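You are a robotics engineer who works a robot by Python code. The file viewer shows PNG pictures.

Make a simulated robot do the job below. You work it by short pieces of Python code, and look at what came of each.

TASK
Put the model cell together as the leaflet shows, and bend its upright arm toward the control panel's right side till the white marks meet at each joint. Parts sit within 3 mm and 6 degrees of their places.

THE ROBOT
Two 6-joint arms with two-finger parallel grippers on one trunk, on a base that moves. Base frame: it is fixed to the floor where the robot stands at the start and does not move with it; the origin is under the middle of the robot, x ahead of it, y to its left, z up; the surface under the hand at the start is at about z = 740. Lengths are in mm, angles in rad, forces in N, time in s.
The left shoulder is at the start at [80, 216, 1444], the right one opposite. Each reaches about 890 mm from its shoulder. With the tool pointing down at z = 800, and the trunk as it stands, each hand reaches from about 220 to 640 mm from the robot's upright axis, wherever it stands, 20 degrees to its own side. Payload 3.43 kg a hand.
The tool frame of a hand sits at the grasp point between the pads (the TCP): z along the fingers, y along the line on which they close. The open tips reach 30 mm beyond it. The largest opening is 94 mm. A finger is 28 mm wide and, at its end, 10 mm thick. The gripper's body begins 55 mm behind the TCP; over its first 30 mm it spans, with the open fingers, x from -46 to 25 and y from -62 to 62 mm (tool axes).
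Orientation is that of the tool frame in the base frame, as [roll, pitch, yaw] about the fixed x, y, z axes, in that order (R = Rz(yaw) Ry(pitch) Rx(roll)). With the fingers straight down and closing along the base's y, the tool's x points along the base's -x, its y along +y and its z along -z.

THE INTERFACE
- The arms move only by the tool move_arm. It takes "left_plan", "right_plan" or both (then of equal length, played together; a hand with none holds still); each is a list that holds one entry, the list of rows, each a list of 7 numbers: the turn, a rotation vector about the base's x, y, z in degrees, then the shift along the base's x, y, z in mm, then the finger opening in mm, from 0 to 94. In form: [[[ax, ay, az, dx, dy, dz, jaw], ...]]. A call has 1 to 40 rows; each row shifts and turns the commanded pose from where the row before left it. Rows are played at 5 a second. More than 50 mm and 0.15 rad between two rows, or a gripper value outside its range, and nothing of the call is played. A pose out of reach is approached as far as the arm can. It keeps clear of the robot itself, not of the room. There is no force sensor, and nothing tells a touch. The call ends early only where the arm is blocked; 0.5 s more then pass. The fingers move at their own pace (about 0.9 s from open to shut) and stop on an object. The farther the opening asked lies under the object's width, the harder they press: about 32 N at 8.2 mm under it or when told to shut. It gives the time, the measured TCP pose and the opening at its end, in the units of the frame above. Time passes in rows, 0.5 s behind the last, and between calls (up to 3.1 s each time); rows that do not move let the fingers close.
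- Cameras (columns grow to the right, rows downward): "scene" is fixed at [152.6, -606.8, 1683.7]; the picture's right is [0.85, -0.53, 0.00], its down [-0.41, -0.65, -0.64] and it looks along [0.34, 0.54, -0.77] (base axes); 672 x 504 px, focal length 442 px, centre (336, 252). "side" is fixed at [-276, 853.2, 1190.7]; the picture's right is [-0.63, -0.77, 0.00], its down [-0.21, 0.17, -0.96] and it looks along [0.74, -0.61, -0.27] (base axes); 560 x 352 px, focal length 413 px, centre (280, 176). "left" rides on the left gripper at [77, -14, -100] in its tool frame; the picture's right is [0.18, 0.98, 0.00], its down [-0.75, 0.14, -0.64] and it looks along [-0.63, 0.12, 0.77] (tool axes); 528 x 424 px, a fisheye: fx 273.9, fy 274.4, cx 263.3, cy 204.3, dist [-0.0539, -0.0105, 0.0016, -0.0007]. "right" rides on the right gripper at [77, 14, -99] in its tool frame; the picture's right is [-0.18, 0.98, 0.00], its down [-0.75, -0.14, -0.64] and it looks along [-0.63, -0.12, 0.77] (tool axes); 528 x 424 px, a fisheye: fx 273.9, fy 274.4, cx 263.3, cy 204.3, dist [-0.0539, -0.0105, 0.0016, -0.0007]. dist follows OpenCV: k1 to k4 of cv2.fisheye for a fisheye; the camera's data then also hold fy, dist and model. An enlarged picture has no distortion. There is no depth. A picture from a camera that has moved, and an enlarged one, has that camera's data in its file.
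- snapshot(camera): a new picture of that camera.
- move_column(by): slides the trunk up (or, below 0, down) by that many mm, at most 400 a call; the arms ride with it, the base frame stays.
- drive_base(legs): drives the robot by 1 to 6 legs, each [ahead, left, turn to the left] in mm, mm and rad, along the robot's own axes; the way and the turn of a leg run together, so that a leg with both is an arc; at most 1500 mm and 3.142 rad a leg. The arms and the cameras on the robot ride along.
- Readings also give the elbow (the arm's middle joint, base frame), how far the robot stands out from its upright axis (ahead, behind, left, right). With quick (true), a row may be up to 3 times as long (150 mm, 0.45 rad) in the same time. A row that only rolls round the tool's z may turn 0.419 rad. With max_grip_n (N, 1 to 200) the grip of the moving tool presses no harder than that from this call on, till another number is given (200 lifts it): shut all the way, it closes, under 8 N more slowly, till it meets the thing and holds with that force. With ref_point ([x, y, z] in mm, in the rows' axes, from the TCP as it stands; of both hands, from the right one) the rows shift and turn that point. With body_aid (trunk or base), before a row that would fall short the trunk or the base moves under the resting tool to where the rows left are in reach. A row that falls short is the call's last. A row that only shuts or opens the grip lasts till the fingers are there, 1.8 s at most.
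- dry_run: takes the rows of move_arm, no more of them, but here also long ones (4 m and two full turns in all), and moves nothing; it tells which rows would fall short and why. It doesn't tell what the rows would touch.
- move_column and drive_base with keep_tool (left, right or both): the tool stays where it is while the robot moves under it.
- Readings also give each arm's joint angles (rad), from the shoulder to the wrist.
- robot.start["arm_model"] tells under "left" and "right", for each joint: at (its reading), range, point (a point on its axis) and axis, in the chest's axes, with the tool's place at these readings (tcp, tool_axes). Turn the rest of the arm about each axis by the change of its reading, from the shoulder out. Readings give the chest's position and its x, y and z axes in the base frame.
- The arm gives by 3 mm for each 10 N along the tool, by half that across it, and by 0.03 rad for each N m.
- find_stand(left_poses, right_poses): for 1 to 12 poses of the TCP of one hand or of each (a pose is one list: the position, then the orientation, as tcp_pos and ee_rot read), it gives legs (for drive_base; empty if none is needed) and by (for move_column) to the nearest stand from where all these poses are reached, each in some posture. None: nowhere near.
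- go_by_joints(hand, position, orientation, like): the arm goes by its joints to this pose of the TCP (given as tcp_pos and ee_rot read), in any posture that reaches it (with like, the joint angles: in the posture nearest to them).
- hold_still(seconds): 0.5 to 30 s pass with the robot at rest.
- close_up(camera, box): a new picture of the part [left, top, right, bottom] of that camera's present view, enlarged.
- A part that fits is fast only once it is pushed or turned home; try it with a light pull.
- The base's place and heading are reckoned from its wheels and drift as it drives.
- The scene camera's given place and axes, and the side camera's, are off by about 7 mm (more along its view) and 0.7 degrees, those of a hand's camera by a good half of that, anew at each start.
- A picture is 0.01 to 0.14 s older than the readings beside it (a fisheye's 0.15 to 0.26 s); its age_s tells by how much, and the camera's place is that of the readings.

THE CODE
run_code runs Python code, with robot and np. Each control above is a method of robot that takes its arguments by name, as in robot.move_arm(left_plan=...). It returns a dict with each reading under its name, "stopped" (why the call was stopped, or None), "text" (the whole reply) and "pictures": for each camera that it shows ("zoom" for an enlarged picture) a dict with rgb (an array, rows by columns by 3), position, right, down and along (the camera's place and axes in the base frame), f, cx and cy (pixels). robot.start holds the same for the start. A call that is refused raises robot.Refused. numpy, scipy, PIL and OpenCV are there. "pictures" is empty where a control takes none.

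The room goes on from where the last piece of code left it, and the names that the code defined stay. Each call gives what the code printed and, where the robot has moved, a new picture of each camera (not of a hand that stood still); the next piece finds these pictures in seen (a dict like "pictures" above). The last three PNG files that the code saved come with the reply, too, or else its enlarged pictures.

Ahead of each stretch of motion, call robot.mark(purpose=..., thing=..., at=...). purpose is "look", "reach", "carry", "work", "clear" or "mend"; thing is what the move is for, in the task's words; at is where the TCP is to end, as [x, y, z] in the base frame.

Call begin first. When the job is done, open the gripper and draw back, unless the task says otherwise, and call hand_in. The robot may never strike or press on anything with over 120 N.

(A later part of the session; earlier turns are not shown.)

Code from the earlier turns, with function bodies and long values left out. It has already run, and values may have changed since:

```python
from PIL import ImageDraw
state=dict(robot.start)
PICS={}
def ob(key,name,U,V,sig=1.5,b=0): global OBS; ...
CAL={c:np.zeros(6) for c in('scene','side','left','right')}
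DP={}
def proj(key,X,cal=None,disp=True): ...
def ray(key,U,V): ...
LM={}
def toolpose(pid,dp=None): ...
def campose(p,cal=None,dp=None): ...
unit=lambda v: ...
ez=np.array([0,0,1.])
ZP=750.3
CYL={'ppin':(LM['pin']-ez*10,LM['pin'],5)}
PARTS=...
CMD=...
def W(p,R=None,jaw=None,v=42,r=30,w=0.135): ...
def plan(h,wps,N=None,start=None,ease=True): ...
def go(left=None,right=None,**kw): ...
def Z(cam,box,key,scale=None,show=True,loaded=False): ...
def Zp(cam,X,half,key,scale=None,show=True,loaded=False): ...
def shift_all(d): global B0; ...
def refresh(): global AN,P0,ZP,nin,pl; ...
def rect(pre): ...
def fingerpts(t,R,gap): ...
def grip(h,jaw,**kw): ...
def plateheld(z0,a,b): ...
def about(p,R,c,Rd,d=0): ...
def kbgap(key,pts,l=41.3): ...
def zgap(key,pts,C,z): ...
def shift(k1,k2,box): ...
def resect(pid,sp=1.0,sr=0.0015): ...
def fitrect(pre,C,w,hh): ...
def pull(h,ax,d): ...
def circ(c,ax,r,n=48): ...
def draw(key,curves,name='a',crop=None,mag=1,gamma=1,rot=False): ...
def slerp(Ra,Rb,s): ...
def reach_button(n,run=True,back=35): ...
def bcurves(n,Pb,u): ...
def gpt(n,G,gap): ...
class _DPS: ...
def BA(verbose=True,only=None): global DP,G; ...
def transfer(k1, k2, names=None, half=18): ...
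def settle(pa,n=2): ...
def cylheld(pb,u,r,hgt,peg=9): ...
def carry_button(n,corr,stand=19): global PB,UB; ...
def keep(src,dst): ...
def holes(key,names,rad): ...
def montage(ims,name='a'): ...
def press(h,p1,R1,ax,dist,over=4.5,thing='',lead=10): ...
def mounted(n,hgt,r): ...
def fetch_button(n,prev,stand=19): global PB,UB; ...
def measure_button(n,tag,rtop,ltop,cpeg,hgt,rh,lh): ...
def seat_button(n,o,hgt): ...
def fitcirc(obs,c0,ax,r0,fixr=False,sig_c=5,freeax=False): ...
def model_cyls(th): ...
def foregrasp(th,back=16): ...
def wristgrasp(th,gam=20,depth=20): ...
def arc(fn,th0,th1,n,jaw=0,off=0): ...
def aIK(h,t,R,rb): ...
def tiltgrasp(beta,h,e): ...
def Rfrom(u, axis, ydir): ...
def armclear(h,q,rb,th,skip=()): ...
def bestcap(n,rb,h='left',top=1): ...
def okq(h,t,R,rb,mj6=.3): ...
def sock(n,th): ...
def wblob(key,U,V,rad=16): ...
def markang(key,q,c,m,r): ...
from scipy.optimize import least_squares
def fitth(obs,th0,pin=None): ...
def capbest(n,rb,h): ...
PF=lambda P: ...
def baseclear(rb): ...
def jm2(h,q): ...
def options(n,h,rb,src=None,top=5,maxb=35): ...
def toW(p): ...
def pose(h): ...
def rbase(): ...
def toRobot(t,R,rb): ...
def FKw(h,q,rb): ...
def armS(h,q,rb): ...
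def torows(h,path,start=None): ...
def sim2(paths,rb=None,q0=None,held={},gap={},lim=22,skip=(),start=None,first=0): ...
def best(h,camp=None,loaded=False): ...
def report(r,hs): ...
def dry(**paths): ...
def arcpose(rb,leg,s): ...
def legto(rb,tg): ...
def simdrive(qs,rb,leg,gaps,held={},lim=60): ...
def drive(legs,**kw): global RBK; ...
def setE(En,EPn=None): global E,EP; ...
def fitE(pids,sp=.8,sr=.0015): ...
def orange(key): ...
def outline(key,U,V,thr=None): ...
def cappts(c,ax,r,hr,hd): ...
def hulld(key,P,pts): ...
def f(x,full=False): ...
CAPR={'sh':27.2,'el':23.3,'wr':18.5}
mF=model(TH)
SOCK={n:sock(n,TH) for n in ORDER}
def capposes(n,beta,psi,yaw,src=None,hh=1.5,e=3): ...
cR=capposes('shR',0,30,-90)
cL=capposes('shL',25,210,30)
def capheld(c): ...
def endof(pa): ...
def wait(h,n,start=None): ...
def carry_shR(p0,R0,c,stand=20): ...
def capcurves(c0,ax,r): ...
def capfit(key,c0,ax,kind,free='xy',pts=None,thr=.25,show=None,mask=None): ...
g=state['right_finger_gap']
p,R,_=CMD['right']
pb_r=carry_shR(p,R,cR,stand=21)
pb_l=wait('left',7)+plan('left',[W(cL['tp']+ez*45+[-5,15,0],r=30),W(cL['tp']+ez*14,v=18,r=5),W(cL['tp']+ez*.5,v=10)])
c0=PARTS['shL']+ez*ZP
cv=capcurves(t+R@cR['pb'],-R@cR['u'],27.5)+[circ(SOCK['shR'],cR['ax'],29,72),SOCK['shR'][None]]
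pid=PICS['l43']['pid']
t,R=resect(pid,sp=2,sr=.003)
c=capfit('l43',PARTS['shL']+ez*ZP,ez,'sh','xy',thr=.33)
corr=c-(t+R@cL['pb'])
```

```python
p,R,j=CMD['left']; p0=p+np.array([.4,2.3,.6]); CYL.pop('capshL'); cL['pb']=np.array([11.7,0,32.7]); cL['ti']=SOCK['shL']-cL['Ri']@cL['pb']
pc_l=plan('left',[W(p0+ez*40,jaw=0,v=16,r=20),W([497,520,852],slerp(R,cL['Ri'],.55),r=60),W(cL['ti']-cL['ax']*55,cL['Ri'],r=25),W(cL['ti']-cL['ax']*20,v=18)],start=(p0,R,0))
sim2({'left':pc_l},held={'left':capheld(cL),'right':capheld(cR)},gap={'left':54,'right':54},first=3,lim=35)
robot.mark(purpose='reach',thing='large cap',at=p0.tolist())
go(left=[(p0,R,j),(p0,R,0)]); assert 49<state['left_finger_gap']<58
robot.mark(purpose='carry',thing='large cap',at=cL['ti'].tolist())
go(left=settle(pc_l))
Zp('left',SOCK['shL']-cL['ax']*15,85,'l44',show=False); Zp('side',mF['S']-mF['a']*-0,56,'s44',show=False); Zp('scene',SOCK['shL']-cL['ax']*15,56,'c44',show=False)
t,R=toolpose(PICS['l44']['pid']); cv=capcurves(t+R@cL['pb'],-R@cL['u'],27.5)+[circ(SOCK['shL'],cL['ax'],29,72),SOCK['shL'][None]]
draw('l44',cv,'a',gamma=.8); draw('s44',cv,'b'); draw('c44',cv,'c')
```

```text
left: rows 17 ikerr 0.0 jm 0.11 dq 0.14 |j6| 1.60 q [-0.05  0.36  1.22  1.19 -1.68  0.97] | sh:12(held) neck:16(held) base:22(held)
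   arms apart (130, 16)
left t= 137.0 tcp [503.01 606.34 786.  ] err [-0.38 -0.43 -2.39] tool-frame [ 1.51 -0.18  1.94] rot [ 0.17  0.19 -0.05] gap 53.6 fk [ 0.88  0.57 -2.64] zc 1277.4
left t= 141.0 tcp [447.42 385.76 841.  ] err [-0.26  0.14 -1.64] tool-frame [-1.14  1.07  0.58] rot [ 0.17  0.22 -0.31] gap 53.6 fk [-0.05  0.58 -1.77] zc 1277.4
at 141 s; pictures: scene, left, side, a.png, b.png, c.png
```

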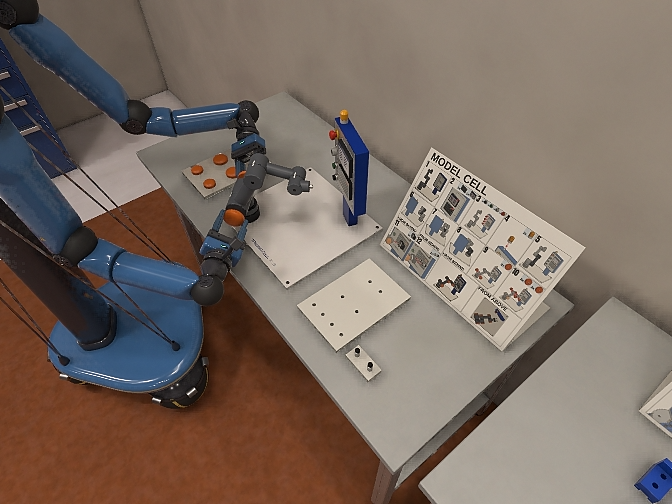

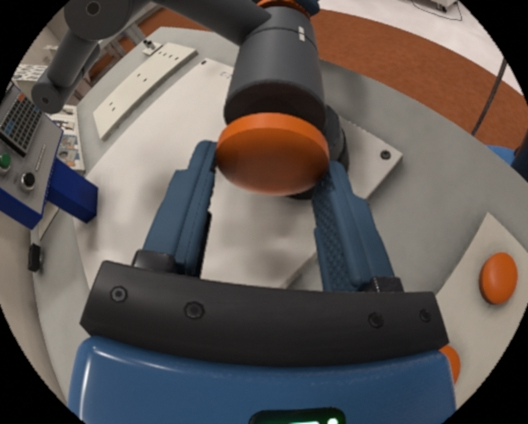

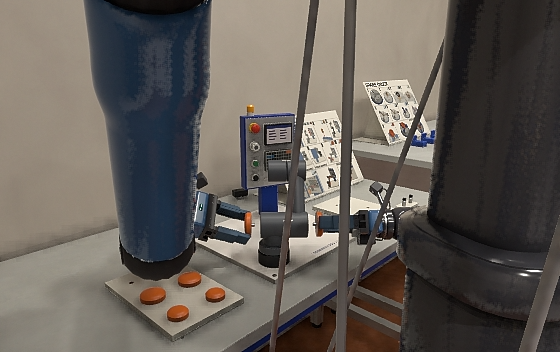

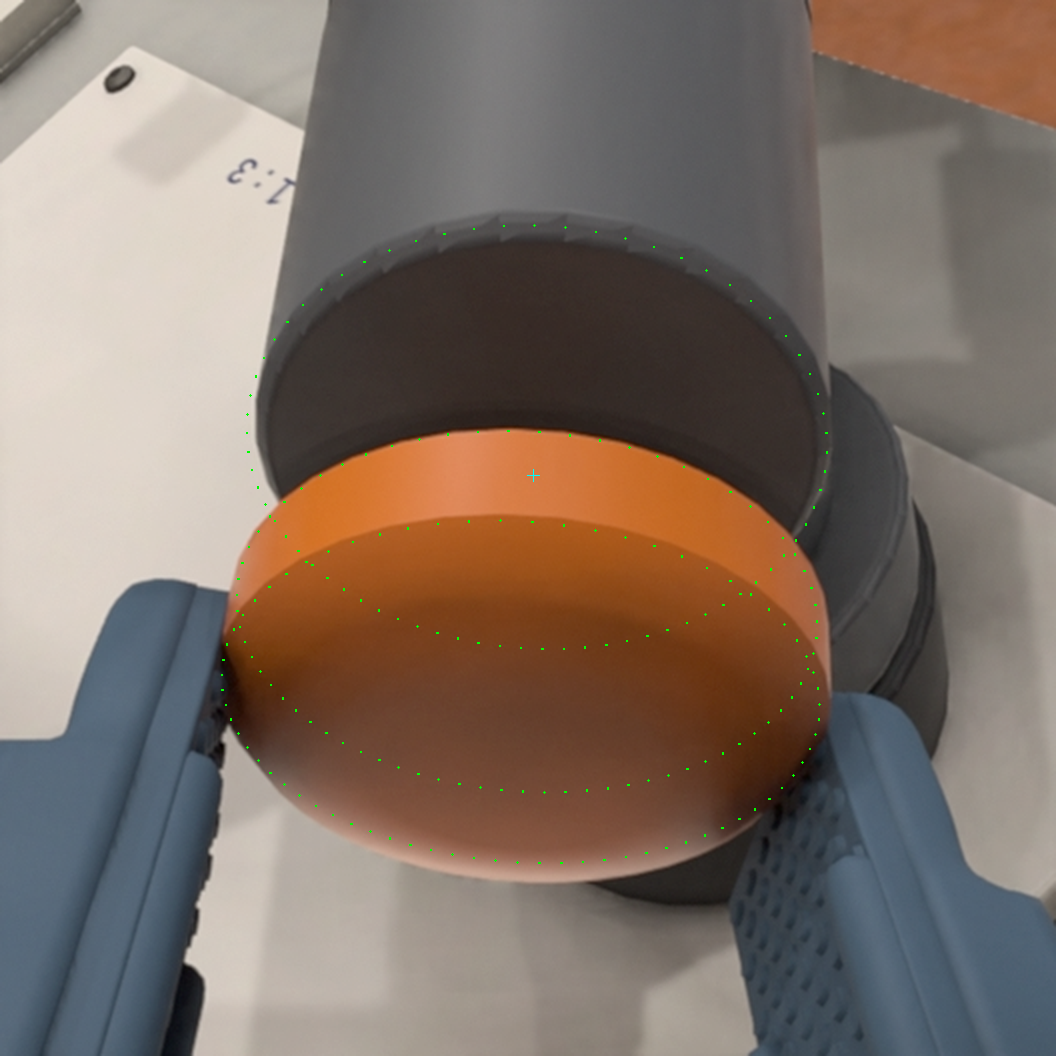

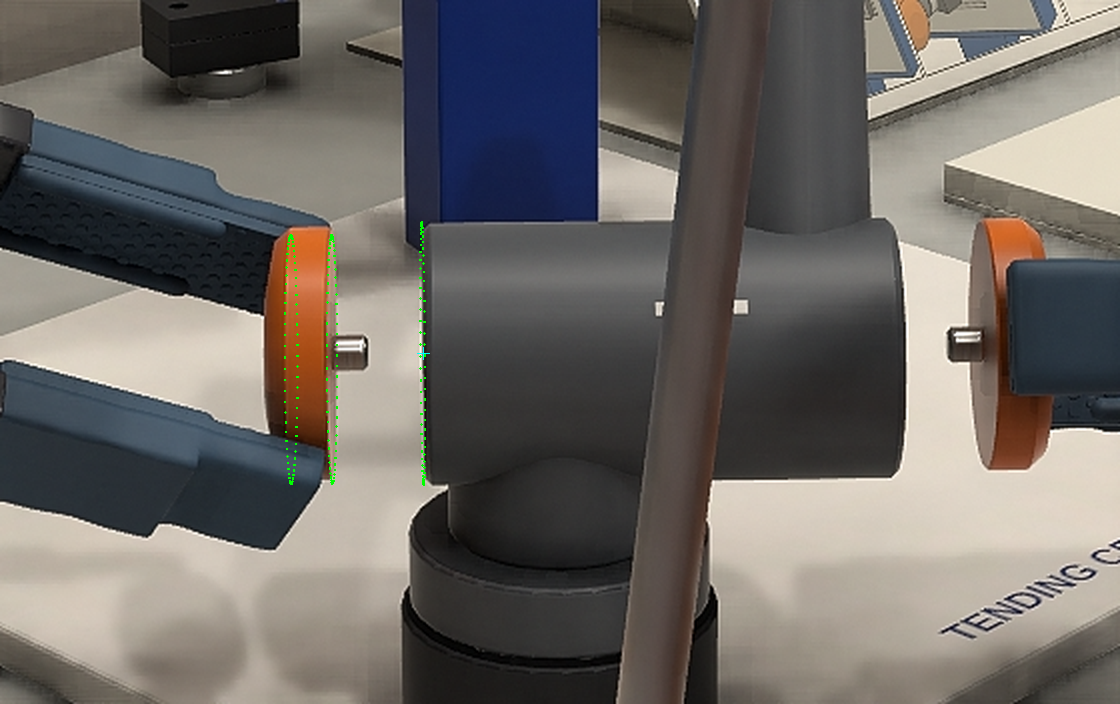

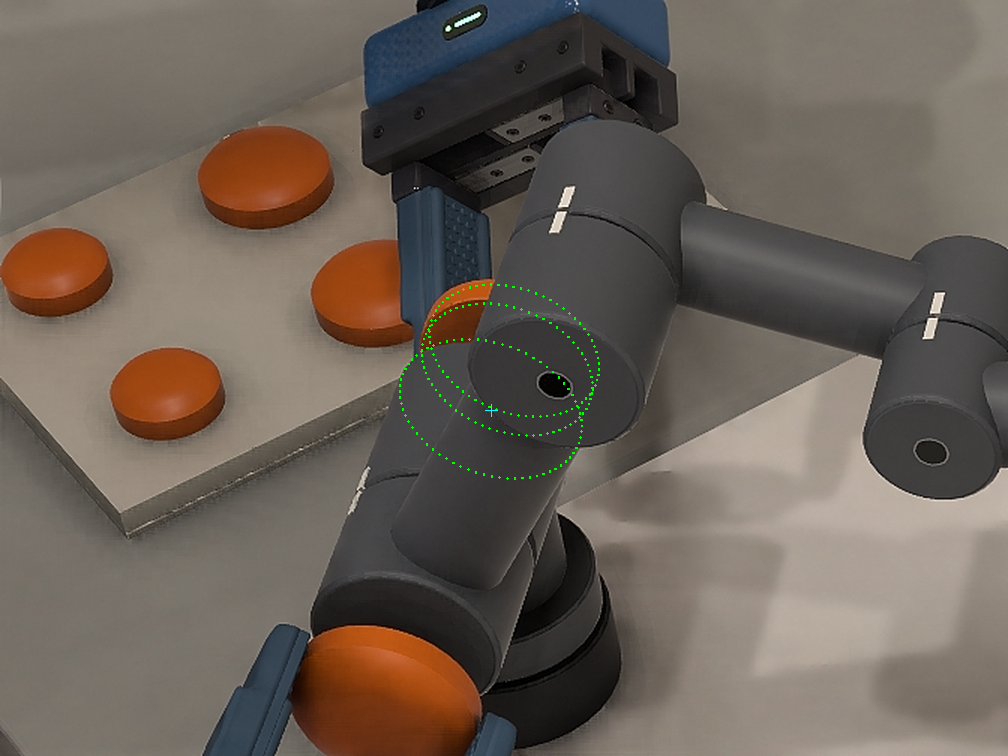

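```python
from scipy import ndimage as ni
def chan(key,c):
    a=PICS[key]['rgb'].astype(float); return a[...,0]-a[...,2] if c=='o' else a.mean(2)
def snap(key,P,c='g',win=7,sign=0,minm=1.0,sm=.8):
    uv=proj(key,P); s=PICS[key]['scale']; im=ni.gaussian_filter(chan(key,c),sm); T=np.gradient(uv,axis=0); T/=np.linalg.norm(T,axis=1)[:,None]; N=np.c_[T[:,1],-T[:,0]]
    cen=uv.mean(0); 
    if ((uv-cen)*N).sum()<0: N=-N
    out=[]; ts=np.arange(-win,win+.01,.5)
    for q,n_,t_ in zip(uv,N,T):
        pr=np.mean([ni.map_coordinates(im,((q+t_*k+ts[:,None]*n_)/s-.5)[:,::-1].T,order=3,mode='nearest',prefilter=False) for k in(-3,0,3)],0); g=np.gradient(pr,.5); g=np.abs(g) if sign==0 else g*sign
        i=g.argmax()
        if 1<i<len(g)-2 and g[i]>minm: out.append(q+n_*(ts[i]+.25*(g[i-1]-g[i+1])/(g[i-1]-2*g[i]+g[i+1])))
    return np.array(out)
def arcpts(key,c,ax,r,a0,a1,n=30):
    o=campose(PICS[key],None,DP)[0]-c; e1=unit(o-ax*(o@ax)); e2=np.cross(ax,e1); a=np.radians(np.linspace(a0,a1,n)); return c+r*(np.outer(np.cos(a),e1)+np.outer(np.sin(a),e2))
def cdist(key,c,ax,r,pts):
    uv=proj(key,circ(c,ax,r,361)); d=np.linalg.norm(pts[:,None]-uv[None,:-1],axis=2); i=d.argmin(1); t=uv[i+1]-uv[i]; t/=np.linalg.norm(t,axis=1)[:,None]; w=pts-uv[i]; return t[:,0]*w[:,1]-t[:,1]*w[:,0]
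def ringfit(key,c,ax,r,pts,freer=True):
    e1=unit(np.cross(ax,[.3,.5,.81])); e2=np.cross(ax,e1)
    s=least_squares(lambda x: np.r_[cdist(key,c+e1*x[0]+e2*x[1],ax,r+x[2],pts),x[2]/(1 if freer else .001)],np.zeros(3),loss='cauchy',diff_step=None,x_scale=1,method='trf',jac='3-point')
    cc=c+e1*s.x[0]+e2*s.x[1]; print(f'  ring n={len(pts)} r={r+s.x[2]:.2f} rms={np.sqrt(np.mean(s.fun[:-1]**2)):.2f} shift(d,z)',round((cc-c)@mF['d'],2),round((cc-c)[2],2)); return cc
def edge(key,U0,U1,V,win=5,c='g',vert=False):
    s=PICS[key]['scale']; im=ni.gaussian_filter(chan(key,c),.5); im=im.T if vert else im; ts=np.arange(V-win,V+win+.01,.25)
    pr=np.mean([ni.map_coordinates(im,[ts/s-.5,np.full(len(ts),u/s-.5)],order=3,prefilter=False) for u in np.linspace(U0,U1,9)],0); g=np.abs(np.gradient(pr)); w=np.clip(g-g.max()*.6,0,None); return (w*ts).sum()/w.sum()
CAPR.update(sh=27.8,el=23.8,wr=18.8)
def showpts(key,sets,name,gamma=.8):
    im=draw(key,[],None,gamma=gamma); d=ImageDraw.Draw(im)
    for P,col in zip(sets,[(0,255,0),(0,255,255),(255,255,0),(255,0,255)]):
        for u,v in P: d.ellipse([u-1.5,v-1.5,u+1,v+1],fill=col)
    im.save(name+'.png')
FIT={}
for key,c,nm in(('r43',cR,'a'),('l44',cL,'b')):
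    t,R=toolpose(PICS[key]['pid']); C0=t+R@c['pb']; u=R@c['u']; ax=c['ax']; K=SOCK[c['n']]; print(key,'kin offset',(C0-K)@np.c_[ax,mF['d'],ez],'tilt',np.degrees(np.cross(ax,u)))
    p1=snap(key,arcpts(key,C0,u,27.8,-65,65),'o',9,-1); C=ringfit(key,C0,u,27.8,p1); C=ringfit(key,C0,u,27.8,p1,False)
    p2=snap(key,arcpts(key,K,ax,27.6,-85,85,40),'g',12,1,.25); Kf=ringfit(key,K,ax,27.6,p2)
    showpts(key,[p1,p2],nm); FIT[key]=(C,Kf); print('  cap-drum (a,d,z)',(C-Kf)@np.c_[ax,mF['d'],ez],'tool y',(C-Kf)@R[:,1])
k='s44'
e=[edge(k,436,446,224),edge(k,436,446,484),edge(k,875,888,218),edge(k,875,888,477),edge(k,345,360,335),edge(k,345,360,370),edge(k,955,966,327),edge(k,955,966,362)]; print(np.round(e,1))
print(proj(k,[SOCK['shL']+cL['ax']*3,SOCK['shR']+cR['ax']*3,SOCK['shL']-cL['ax']*16,SOCK['shR']-cR['ax']*16,SOCK['shL'],SOCK['shR']]))
print('L face',edge(k,300,400,425,vert=True),'L tip',edge(k,345,360,369,vert=True),'R tip',edge(k,338,352,947,vert=True))
```

```text
r43 kin offset [-20.23  -0.84   0.27] tilt [ 0.13 -0.1  -0.05]
  ring n=29 r=27.85 rms=1.62 shift(d,z) -0.03 -0.17
  ring n=29 r=27.80 rms=1.57 shift(d,z) 0.0 -0.12
  ring n=29 r=28.49 rms=3.49 shift(d,z) -0.92 -0.93
  cap-drum (a,d,z) [-20.23   0.08   1.07] tool y -0.4821308794073469
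l44 kin offset [-20.17   0.13  -1.15] tilt [ 0.01 -0.   -0.23]
  ring n=30 r=28.28 rms=0.30 shift(d,z) -0.04 -0.6
  ring n=30 r=27.80 rms=1.26 shift(d,z) -0.21 -0.08
  ring n=37 r=27.44 rms=4.61 shift(d,z) -0.84 0.44
  cap-drum (a,d,z) [-20.17   0.77  -1.67] tool y 0.23561789272375877
[223.1 485.4 218.1 478.  338.3 370.3 329.4 362.1]
[[436.49 353.25]
 [877.86 347.63]
 [351.12 354.34]
 [962.53 346.55]
 [423.02 353.42]
 [891.24 347.46]]
L face 422.74062490341237 L tip 368.1175788553125 R tip 947.5674616420199
at 141 s; pictures: a.png, b.png
```

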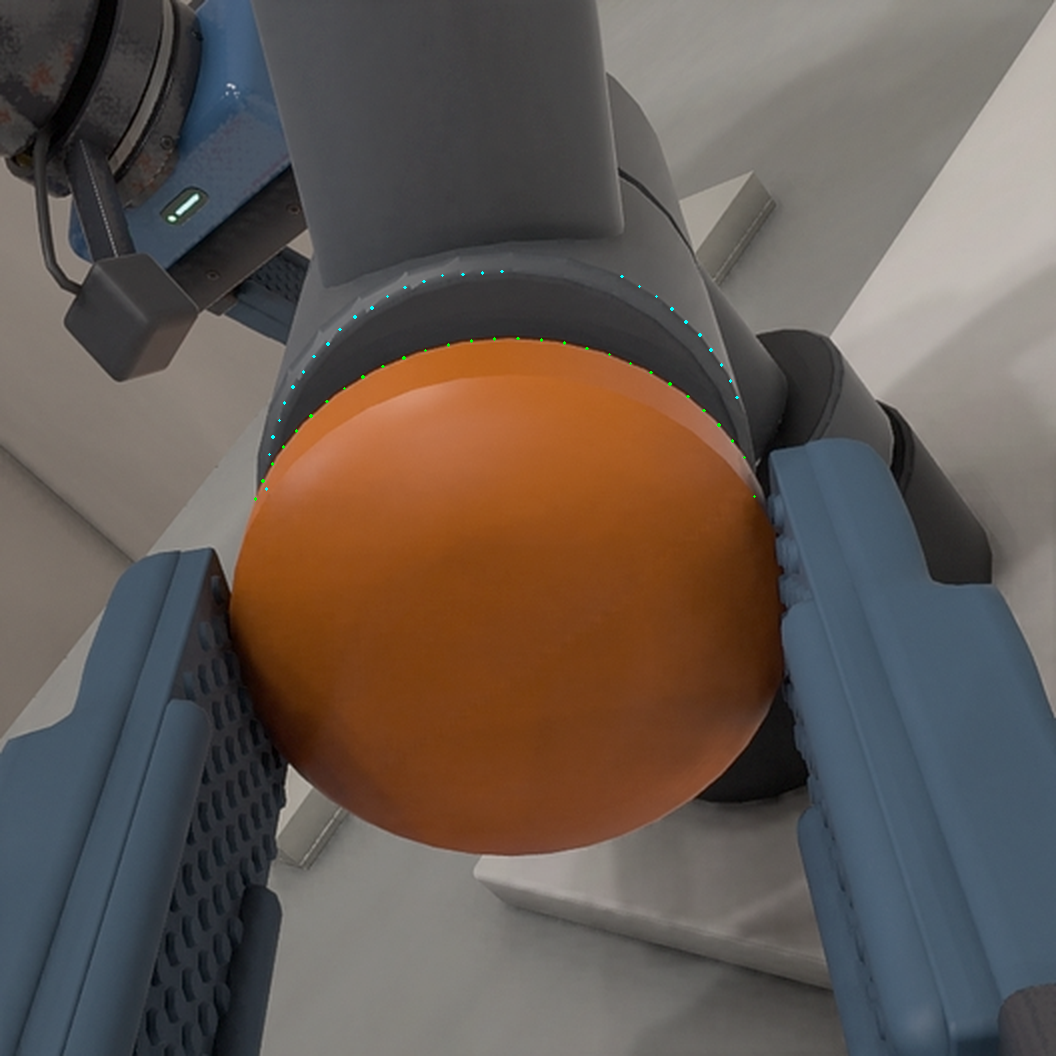

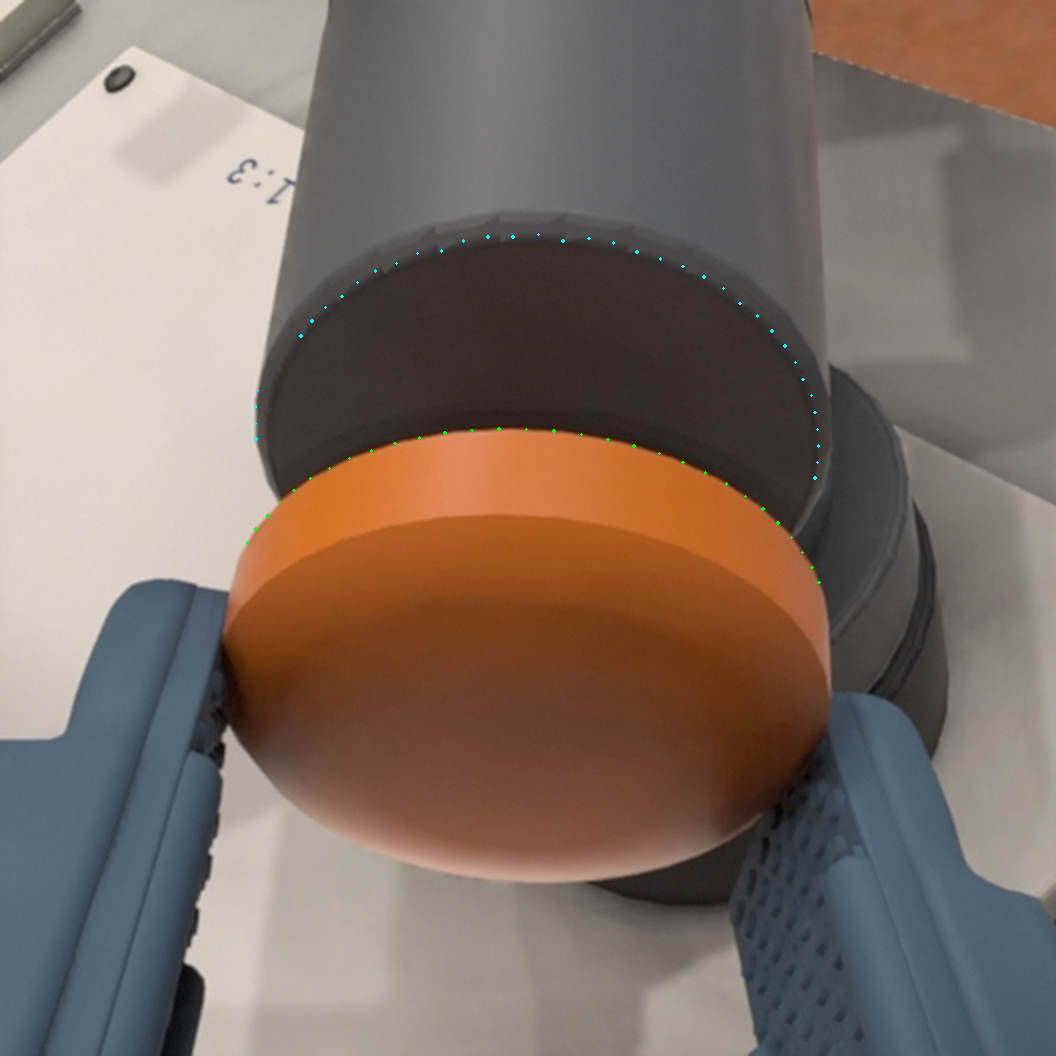

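```python
def ringfit(key,c,ax,r,pts,freer=True,quiet=False):
    e1=unit(np.cross(ax,[.3,.5,.81])); e2=np.cross(ax,e1); x=np.zeros(3); w=np.ones(len(pts))
    f=lambda x: cdist(key,c+e1*x[0]+e2*x[1],ax,r+x[2],pts)
    for it in range(12):
        r0=f(x); J=np.stack([(f(x+np.eye(3)[i]*.2)-f(x-np.eye(3)[i]*.2))/.4 for i in range(3)],1)
        w=1/(1+(r0/max(1.,6/(it+1)))**2)**2; H=J.T@(J*w[:,None])+np.diag([.01,.01,1 if freer else 1e8]); x=x-np.linalg.solve(H,J.T@(w*r0)+np.array([0,0,(1 if freer else 1e8)*x[2]]))
    cc=c+e1*x[0]+e2*x[1]; r0=f(x); ok=np.abs(r0)<2.5
    if not quiet: print(f'  ring n={ok.sum()}/{len(pts)} r={r+x[2]:.2f} rms={np.sqrt(np.mean(r0[ok]**2)):.2f} shift(d,z)',round((cc-c)@mF['d'],2),round((cc-c)[2],2))
    return cc
for key,c in(('r43',cR),('l44',cL)):
    t,R=toolpose(PICS[key]['pid']); C0=t+R@c['pb']; u=R@c['u']; ax=c['ax']; K=SOCK[c['n']]; print(key,'tool y (d,z)',R[:,1]@np.c_[mF['d'],ez])
    p1=snap(key,arcpts(key,C0,u,27.8,-62,62),'o',9,-1); C=ringfit(key,C0,u,27.8,p1); C=ringfit(key,C0,u,27.8,p1,False)
    p2=snap(key,arcpts(key,K,ax,27.2,-85,85,50),'g',12,1,.25); Kf=ringfit(key,K,ax,27.3,p2);  Kf=ringfit(key,K,ax,27.3,p2,False)
    print('  cap-drum (a,d,z)',(C-Kf)@np.c_[ax,mF['d'],ez],'tool y',(C-Kf)@R[:,1])
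Zp('side',SOCK['shL']-cL['ax']*5,46,'s44b',show=False); print(proj('s44b',SOCK['shL']))
montage([draw('s44b',[circ(SOCK['shL'],cL['ax'],28.8,36)]+[(SOCK['shL']-cL['ax']*s)[None] for s in(0,8)],None,crop=(400,170,680,530),mag=2.5),draw('s43',[circ(SOCK['shR'],cR['ax'],28.8,36)]+[(SOCK['shR']-cR['ax']*s)[None] for s in(0,8)],None,crop=(480,170,760,530),mag=2.5)],'a')
```

```text
r43 tool y (d,z) [ 0.87 -0.5 ]
  ring n=29/29 r=27.87 rms=0.27 shift(d,z) -0.05 -0.19
  ring n=29/29 r=27.80 rms=0.30 shift(d,z) 0.0 -0.12
  ring n=22/45 r=28.47 rms=0.80 shift(d,z) -0.95 -0.88
  ring n=13/45 r=27.30 rms=1.01 shift(d,z) 0.34 0.3
  cap-drum (a,d,z) [-20.23  -1.18  -0.15] tool y -0.9610722982162276
l44 tool y (d,z) [-0.87 -0.5 ]
  ring n=30/30 r=28.29 rms=0.33 shift(d,z) -0.03 -0.61
  ring n=26/30 r=27.80 rms=0.83 shift(d,z) -0.11 -0.08
  ring n=29/35 r=27.60 rms=1.33 shift(d,z) -0.61 0.11
  ring n=26/35 r=27.30 rms=1.21 shift(d,z) -0.8 0.58
  cap-drum (a,d,z) [-20.17   0.82  -1.81] tool y 0.2572767185847722
[[587.89 353.7 ]]
at 141 s; pictures: a.png
```

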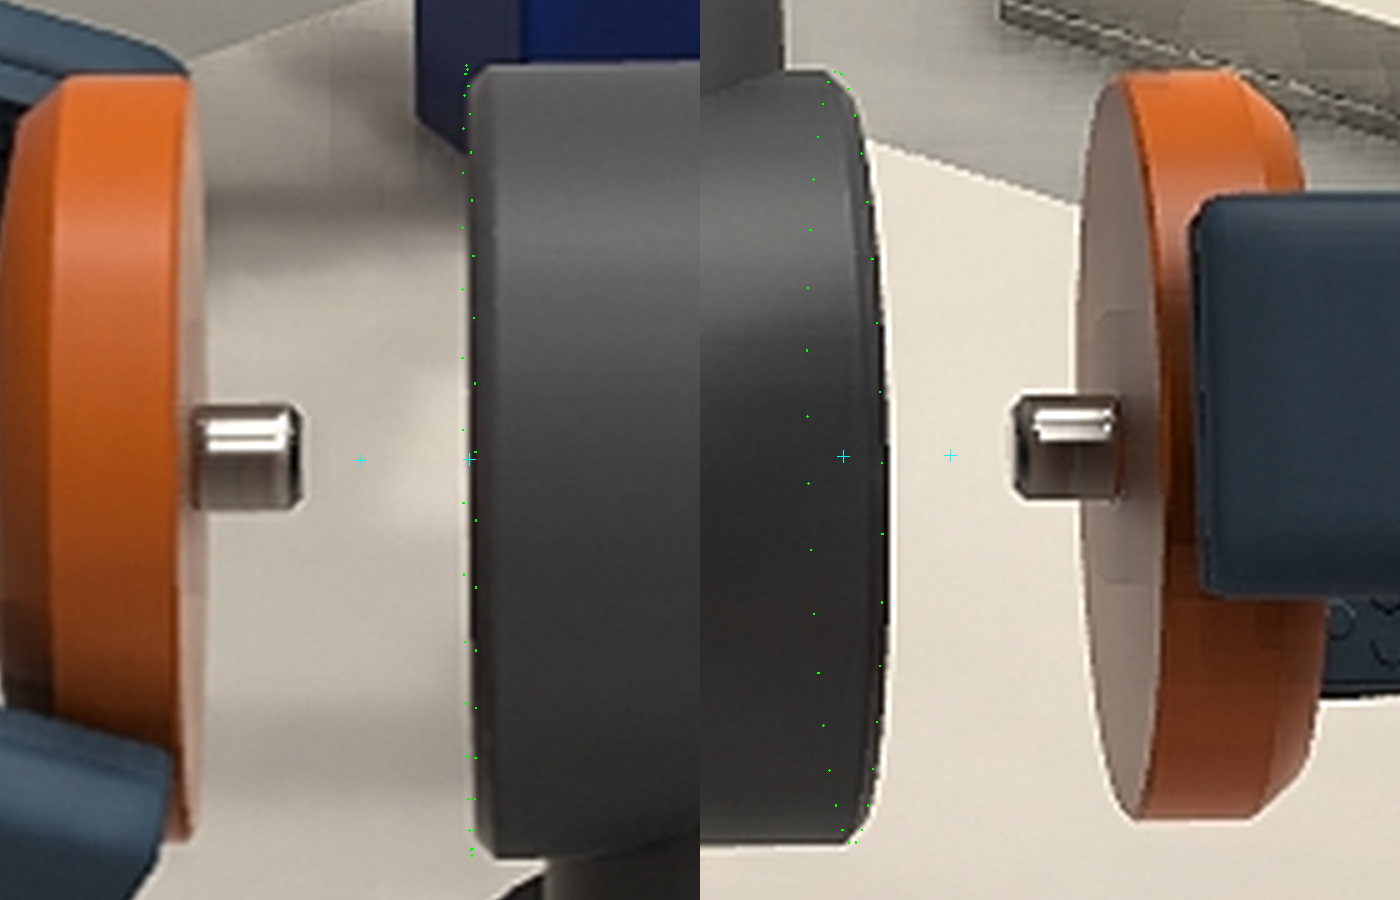

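```python
Zp('right',SOCK['shR']-cR['ax']*15,85,'r45',show=False); Zp('left',SOCK['shL']-cL['ax']*15,85,'l45',show=False)
print([ (k,PICS[k].get('age_s'),PICS[k]['pid'],np.round(PICS[k]['position'],1),np.round(PICS[k]['along'],4)) for k in('r43','r45','l44','l45')])
print('right: drum',shift('r43','r45',(280,150,760,330)),'cap',shift('r43','r45',(100,560,400,900)))
print('left: drum',shift('l44','l45',(230,150,860,400)),'cap',shift('l44','l45',(100,560,400,900)))
t,R=toolpose(PICS['l45']['pid'])
draw('l45',[circ(SOCK['shL'],cL['ax'],27.3,72),circ(SOCK['shL']+cL['ax']*1.8,cL['ax'],28.8,72)],'a',crop=(200,150,900,650),mag=2,gamma=.55)
draw('r45',[circ(SOCK['shR'],cR['ax'],27.3,72),circ(SOCK['shR']+cR['ax']*1.8,cR['ax'],28.8,72)],'b',crop=(200,150,900,650),mag=2,gamma=.55)
```

```text
[('r43', 0.197, 'right25', array([295.1, 104.8, 898.3]), array([ 0.14,  0.86, -0.49])), ('r45', 0.193, 'right26', array([295.2, 104.9, 898.4]), array([ 0.14,  0.86, -0.49])), ('l44', 0.203, 'left23', array([447.9, 453.5, 946.5]), array([ 0.01, -0.55, -0.84])), ('l45', 0.203, 'left23', array([447.9, 453.5, 946.5]), array([ 0.01, -0.55, -0.84]))]
right: drum [ 0.49 -1.05] cap [-0.    0.06]
left: drum [-0.01  0.02] cap [-0.  0.]
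at 141 s; pictures: a.png, b.png
```

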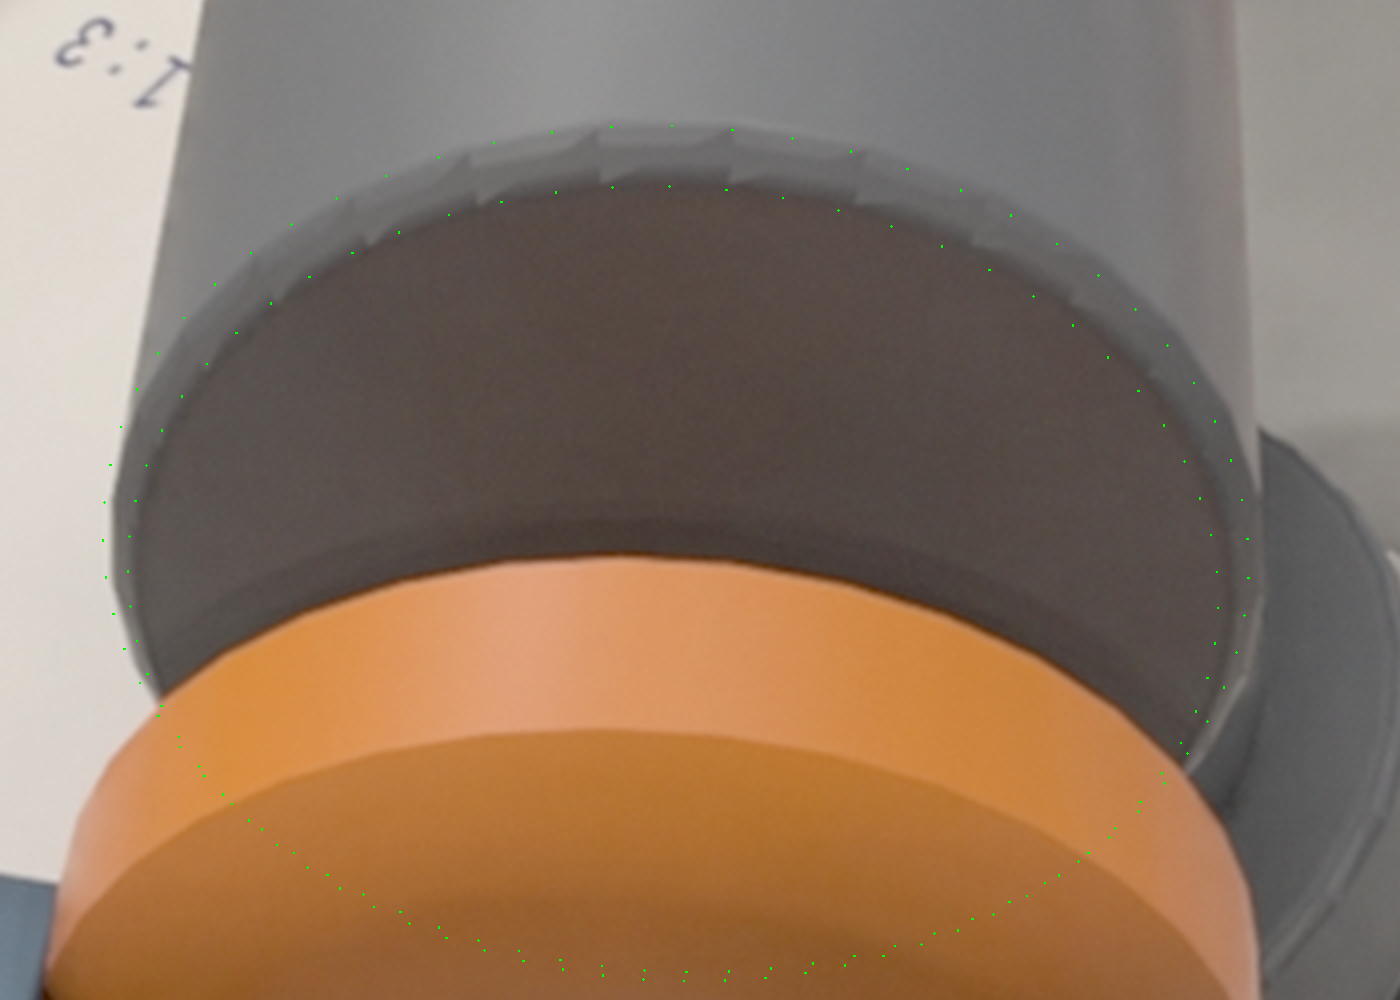

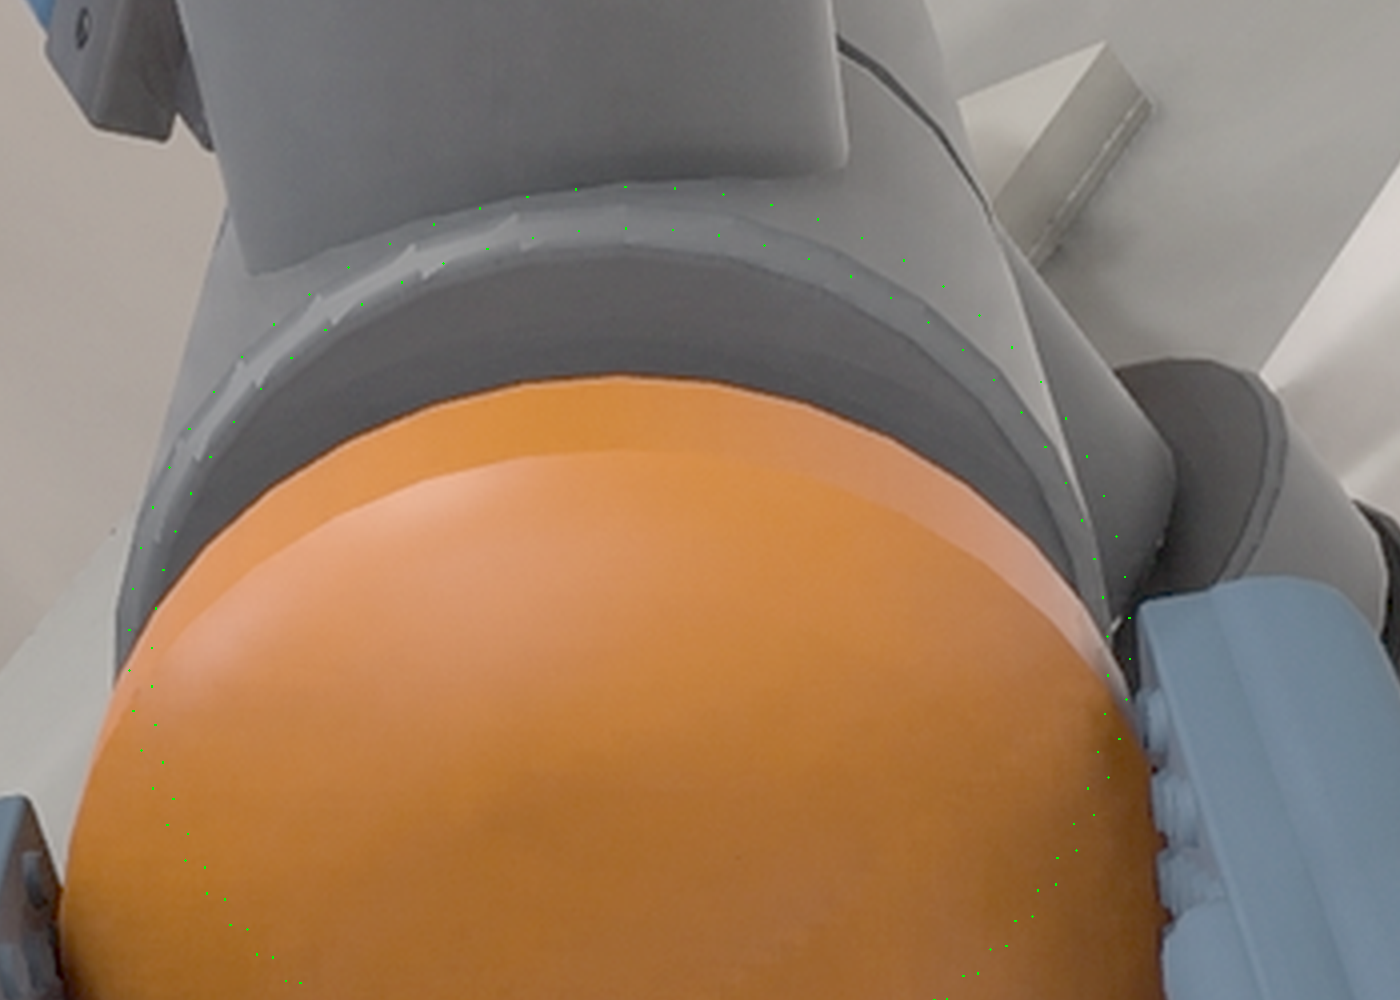

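```python
key='l45'; K=SOCK['shL']; ax=cL['ax']; B=np.c_[ax,mF['d'],ez]
pos,A=campose(PICS[key],None,DP); print('cam rel',(pos-K)@B,'f',PICS[key]['f']*2,'CAL',CAL['left'])
for nm,(U,V) in dict(face=(535,239),capbase=(515,429),captop=(510,514)).items():
    o,d=ray(key,U,V); v=d@B; print(nm,v,'slope',np.hypot(v[1],v[2])/v[0],np.degrees(np.arctan2(np.hypot(v[1],v[2]),v[0])))
t,R=toolpose(PICS[key]['pid']); C0=t+R@cL['pb']; print('cap kin',(C0-K)@B, 'tool',(t-K)@B)
o,d=ray('s44b',*proj('s44b',K)[0]); print('side ray',d@B, 'px/mm',proj('s44b',[K+ez,K-ax,K+mF['d']])-proj('s44b',K))
Z('left',[330,110,450,230],'l45b',show=False); draw('l45b',[LM['scr_NL'][None]],'b'); print(proj('l45',LM['scr_NR']))
Zp('scene',SOCK['shL']-cL['ax']*15,56,'c45',show=False)
draw('c45',capcurves(C0,-ax*1.,28.0)+[circ(K+ax*1.8,ax,28.8,72)],'a',crop=(380,250,620,450),mag=5)
```

```text
cam rel [-104.1   -40.59  103.63] f 1430.2 CAL [-2.32 -6.1   6.93  0.   -0.    0.  ]
face [ 0.78  0.24 -0.58] slope 0.803206550072366 38.771658637916836
capbase [ 0.7   0.27 -0.66] slope 1.0103154300114052 45.29399635875601
captop [ 0.66  0.29 -0.69] slope 1.1258842599700316 48.38881304995412
cap kin [-20.17   0.13  -1.15] tool [-54.75  -1.32   1.65]
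side ray [-0.02  0.93 -0.38] px/mm [[-0.07 -5.08]
 [-5.45  0.07]
 [ 0.07 -2.06]]
[[122.69  76.67]]
at 141 s; pictures: b.png, a.png
```

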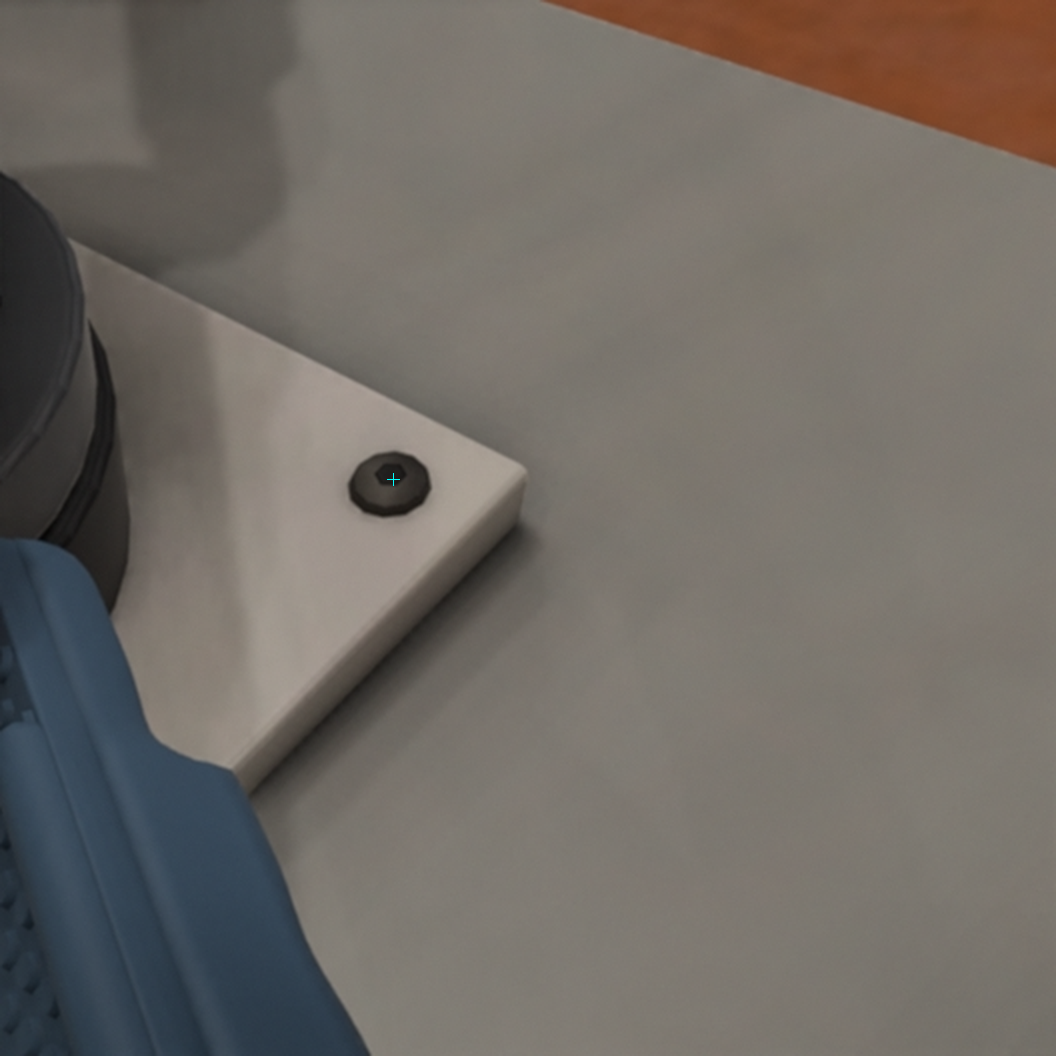

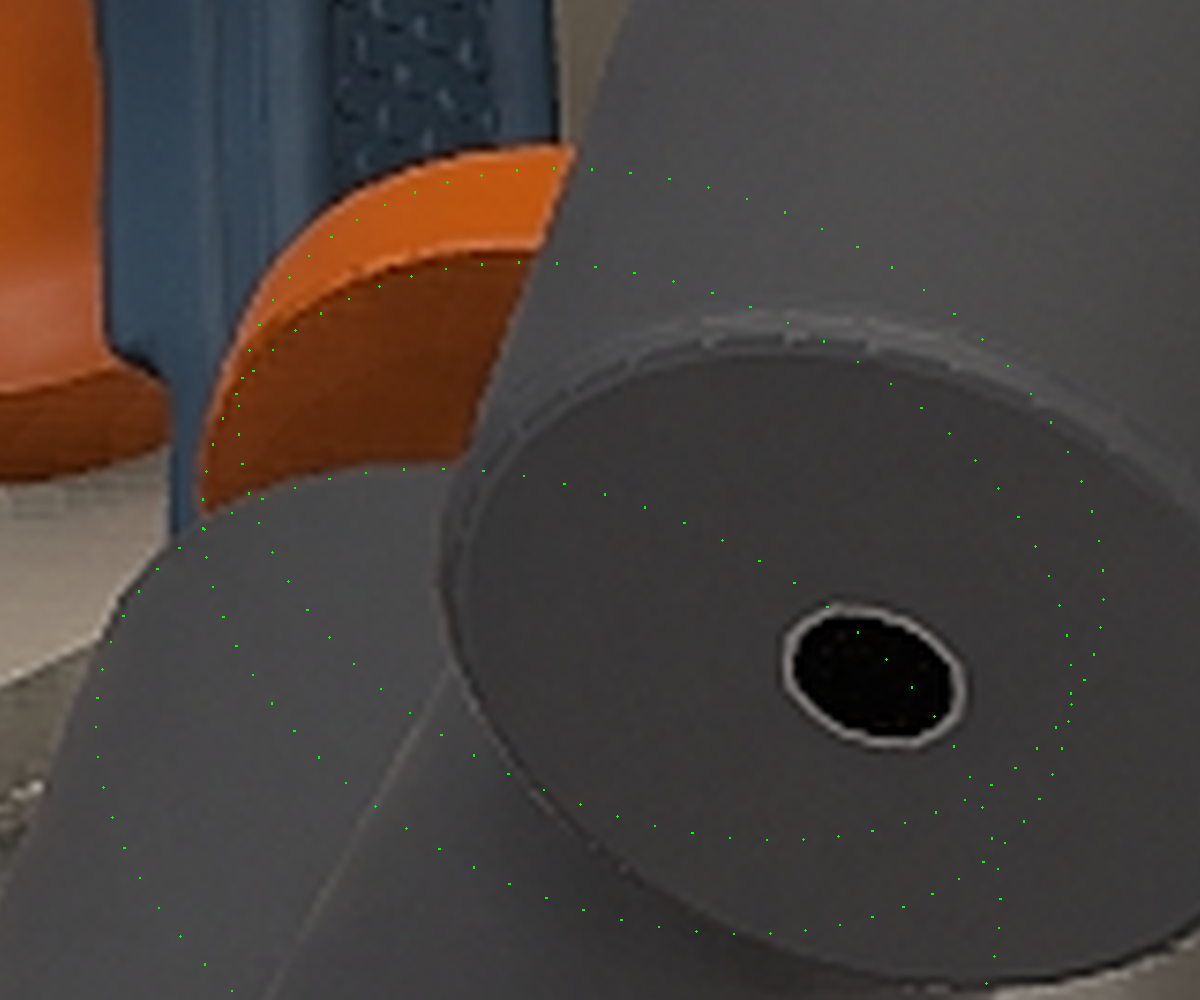

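```python
r=robot.hold_still(seconds=.5); report(r,CMD)
Zp('left',SOCK['shL']-cL['ax']*15,85,'l46',show=False); Zp('side',SOCK['shL']-cL['ax']*5,46,'s46',show=False); Zp('scene',SOCK['shL']-cL['ax']*15,56,'c46',show=False)
print('left: drum',shift('l45','l46',(230,150,860,400)),'cap',shift('l45','l46',(100,560,400,900)))
print('side cap',shift('s44b','s46',(400,190,530,420)),'drum',shift('s44b','s46',(570,170,680,530)))
print('scene cap',shift('c45','c46',(410,270,475,335)))
print([(k,PICS[k].get('age_s')) for k in('s44','s44b','s46','c45','c46','l46')])
```

```text
left t= 141.5 tcp [447.42 385.66 841.  ] err [-0.26  0.04 -1.64] tool-frame [-1.13  1.02  0.67] rot [ 0.17  0.22 -0.31] gap 53.6 fk [-0.05  0.58 -1.77] zc 1277.4
right t= 141.5 tcp [319.17 217.24 839.9 ] err [-0.36  0.79  0.91] tool-frame [ 0.4  -1.12  0.41] rot [ 0.02 -0.29 -0.08] gap 53.8 fk [ 1.12  1.21 -0.25] zc 1277.4
left: drum [3.11 5.45] cap [0.04 0.01]
side cap [0.52 0.3 ] drum [-0.03 -0.05]
scene cap [-0.14  0.16]
[('s44', 0.018), ('s44b', 0.018), ('s46', 0.027), ('c45', 0.041), ('c46', 0.017), ('l46', 0.213)]
at 142 s; pictures: scene, side, 282_zoom.png, 283_zoom.png, 284_zoom.png
```

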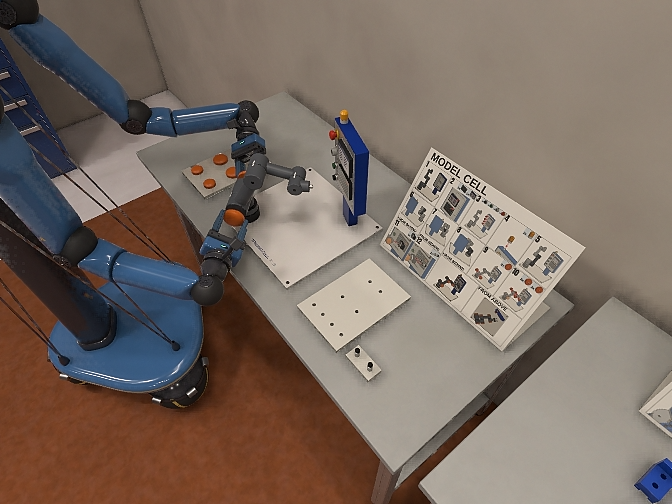

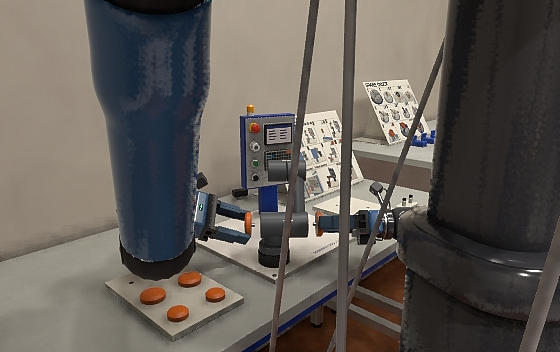

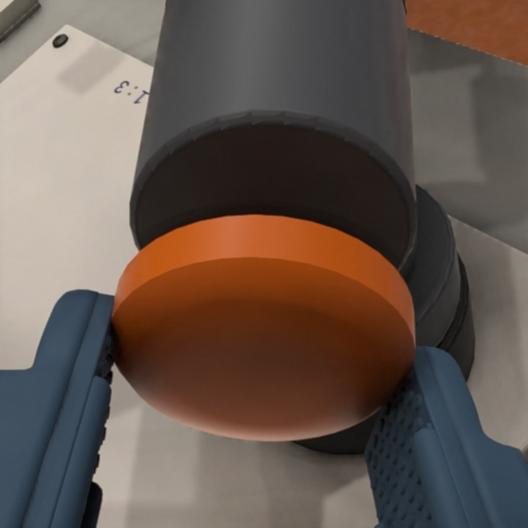

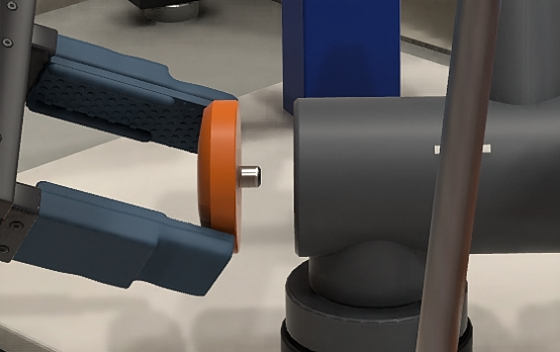

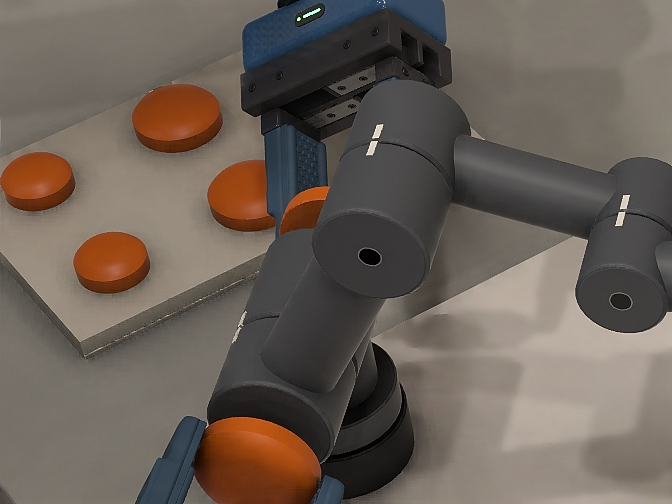

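```python
DRF={'sh':27.3,'el':23.3,'wr':18.3}
def capoff(key,c,s=None,win=14,show=None):
    kind=c['n'][:2]; t,R=toolpose(PICS[key]['pid']); C0=t+R@c['pb']; u=R@c['u']; ax=c['ax']; K=SOCK[c['n']]; B=np.c_[ax,mF['d'],ez]
    if s is not None: K=K+ax*((C0-K)@ax+s)
    p1=snap(key,arcpts(key,C0,u,CAPR[kind],-62,62),'o',12,-1); ringfit(key,C0,u,CAPR[kind],p1); C=ringfit(key,C0,u,CAPR[kind],p1,False)
    Kf=K
    for w_ in(win,5):
        p2=snap(key,arcpts(key,Kf,ax,DRF[kind],-88,88,60),'g',w_,1,.2); Kf=ringfit(key,Kf,ax,DRF[kind],p2,False,quiet=w_>5)
    ringfit(key,K,ax,DRF[kind],p2)
    o=(C-Kf)@B; print(key,'kin',(C0-SOCK[c['n']])@B,'cap-drum (a,d,z)',o,'tool y',round((C-Kf)@R[:,1],2),'dir',R[:,1]@B[:,1:])
    if show: showpts(key,[p1,p2],show,.6)
    return o
CAPR.update(sh=27.95,el=23.9,wr=18.9)
oL=capoff('l46',cL,20.5,show='a')
SK=SOCK['shR'].copy(); SOCK['shR']=SK-(cR['Ri'][:,0]*1.4+cR['Ri'][:,1]*.6); oR=capoff('r45',cR,20.6,win=8,show='b'); SOCK['shR']=SK
```

```text
ring n=30/30 r=28.29 rms=0.33 shift(d,z) -0.03 -0.61
  ring n=30/30 r=27.95 rms=0.87 shift(d,z) -0.13 -0.24
  ring n=40/49 r=27.30 rms=1.05 shift(d,z) -0.02 -0.01
  ring n=45/49 r=27.65 rms=0.85 shift(d,z) -0.72 -0.89
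l46 kin [-20.11   0.13  -1.15] cap-drum (a,d,z) [-20.5    1.01  -0.76] tool y -0.42 dir [-0.87 -0.5 ]
  ring n=29/29 r=27.87 rms=0.27 shift(d,z) -0.05 -0.19
  ring n=29/29 r=27.95 rms=0.32 shift(d,z) -0.11 -0.26
  ring n=51/52 r=27.30 rms=1.05 shift(d,z) -0.09 0.23
  ring n=49/52 r=27.50 rms=0.78 shift(d,z) -0.32 0.77
r45 kin [-20.16   0.49   1.2 ] cap-drum (a,d,z) [-20.6    0.57  -0.1 ] tool y 0.53 dir [ 0.87 -0.5 ]
at 142 s; pictures: a.png, b.png
```

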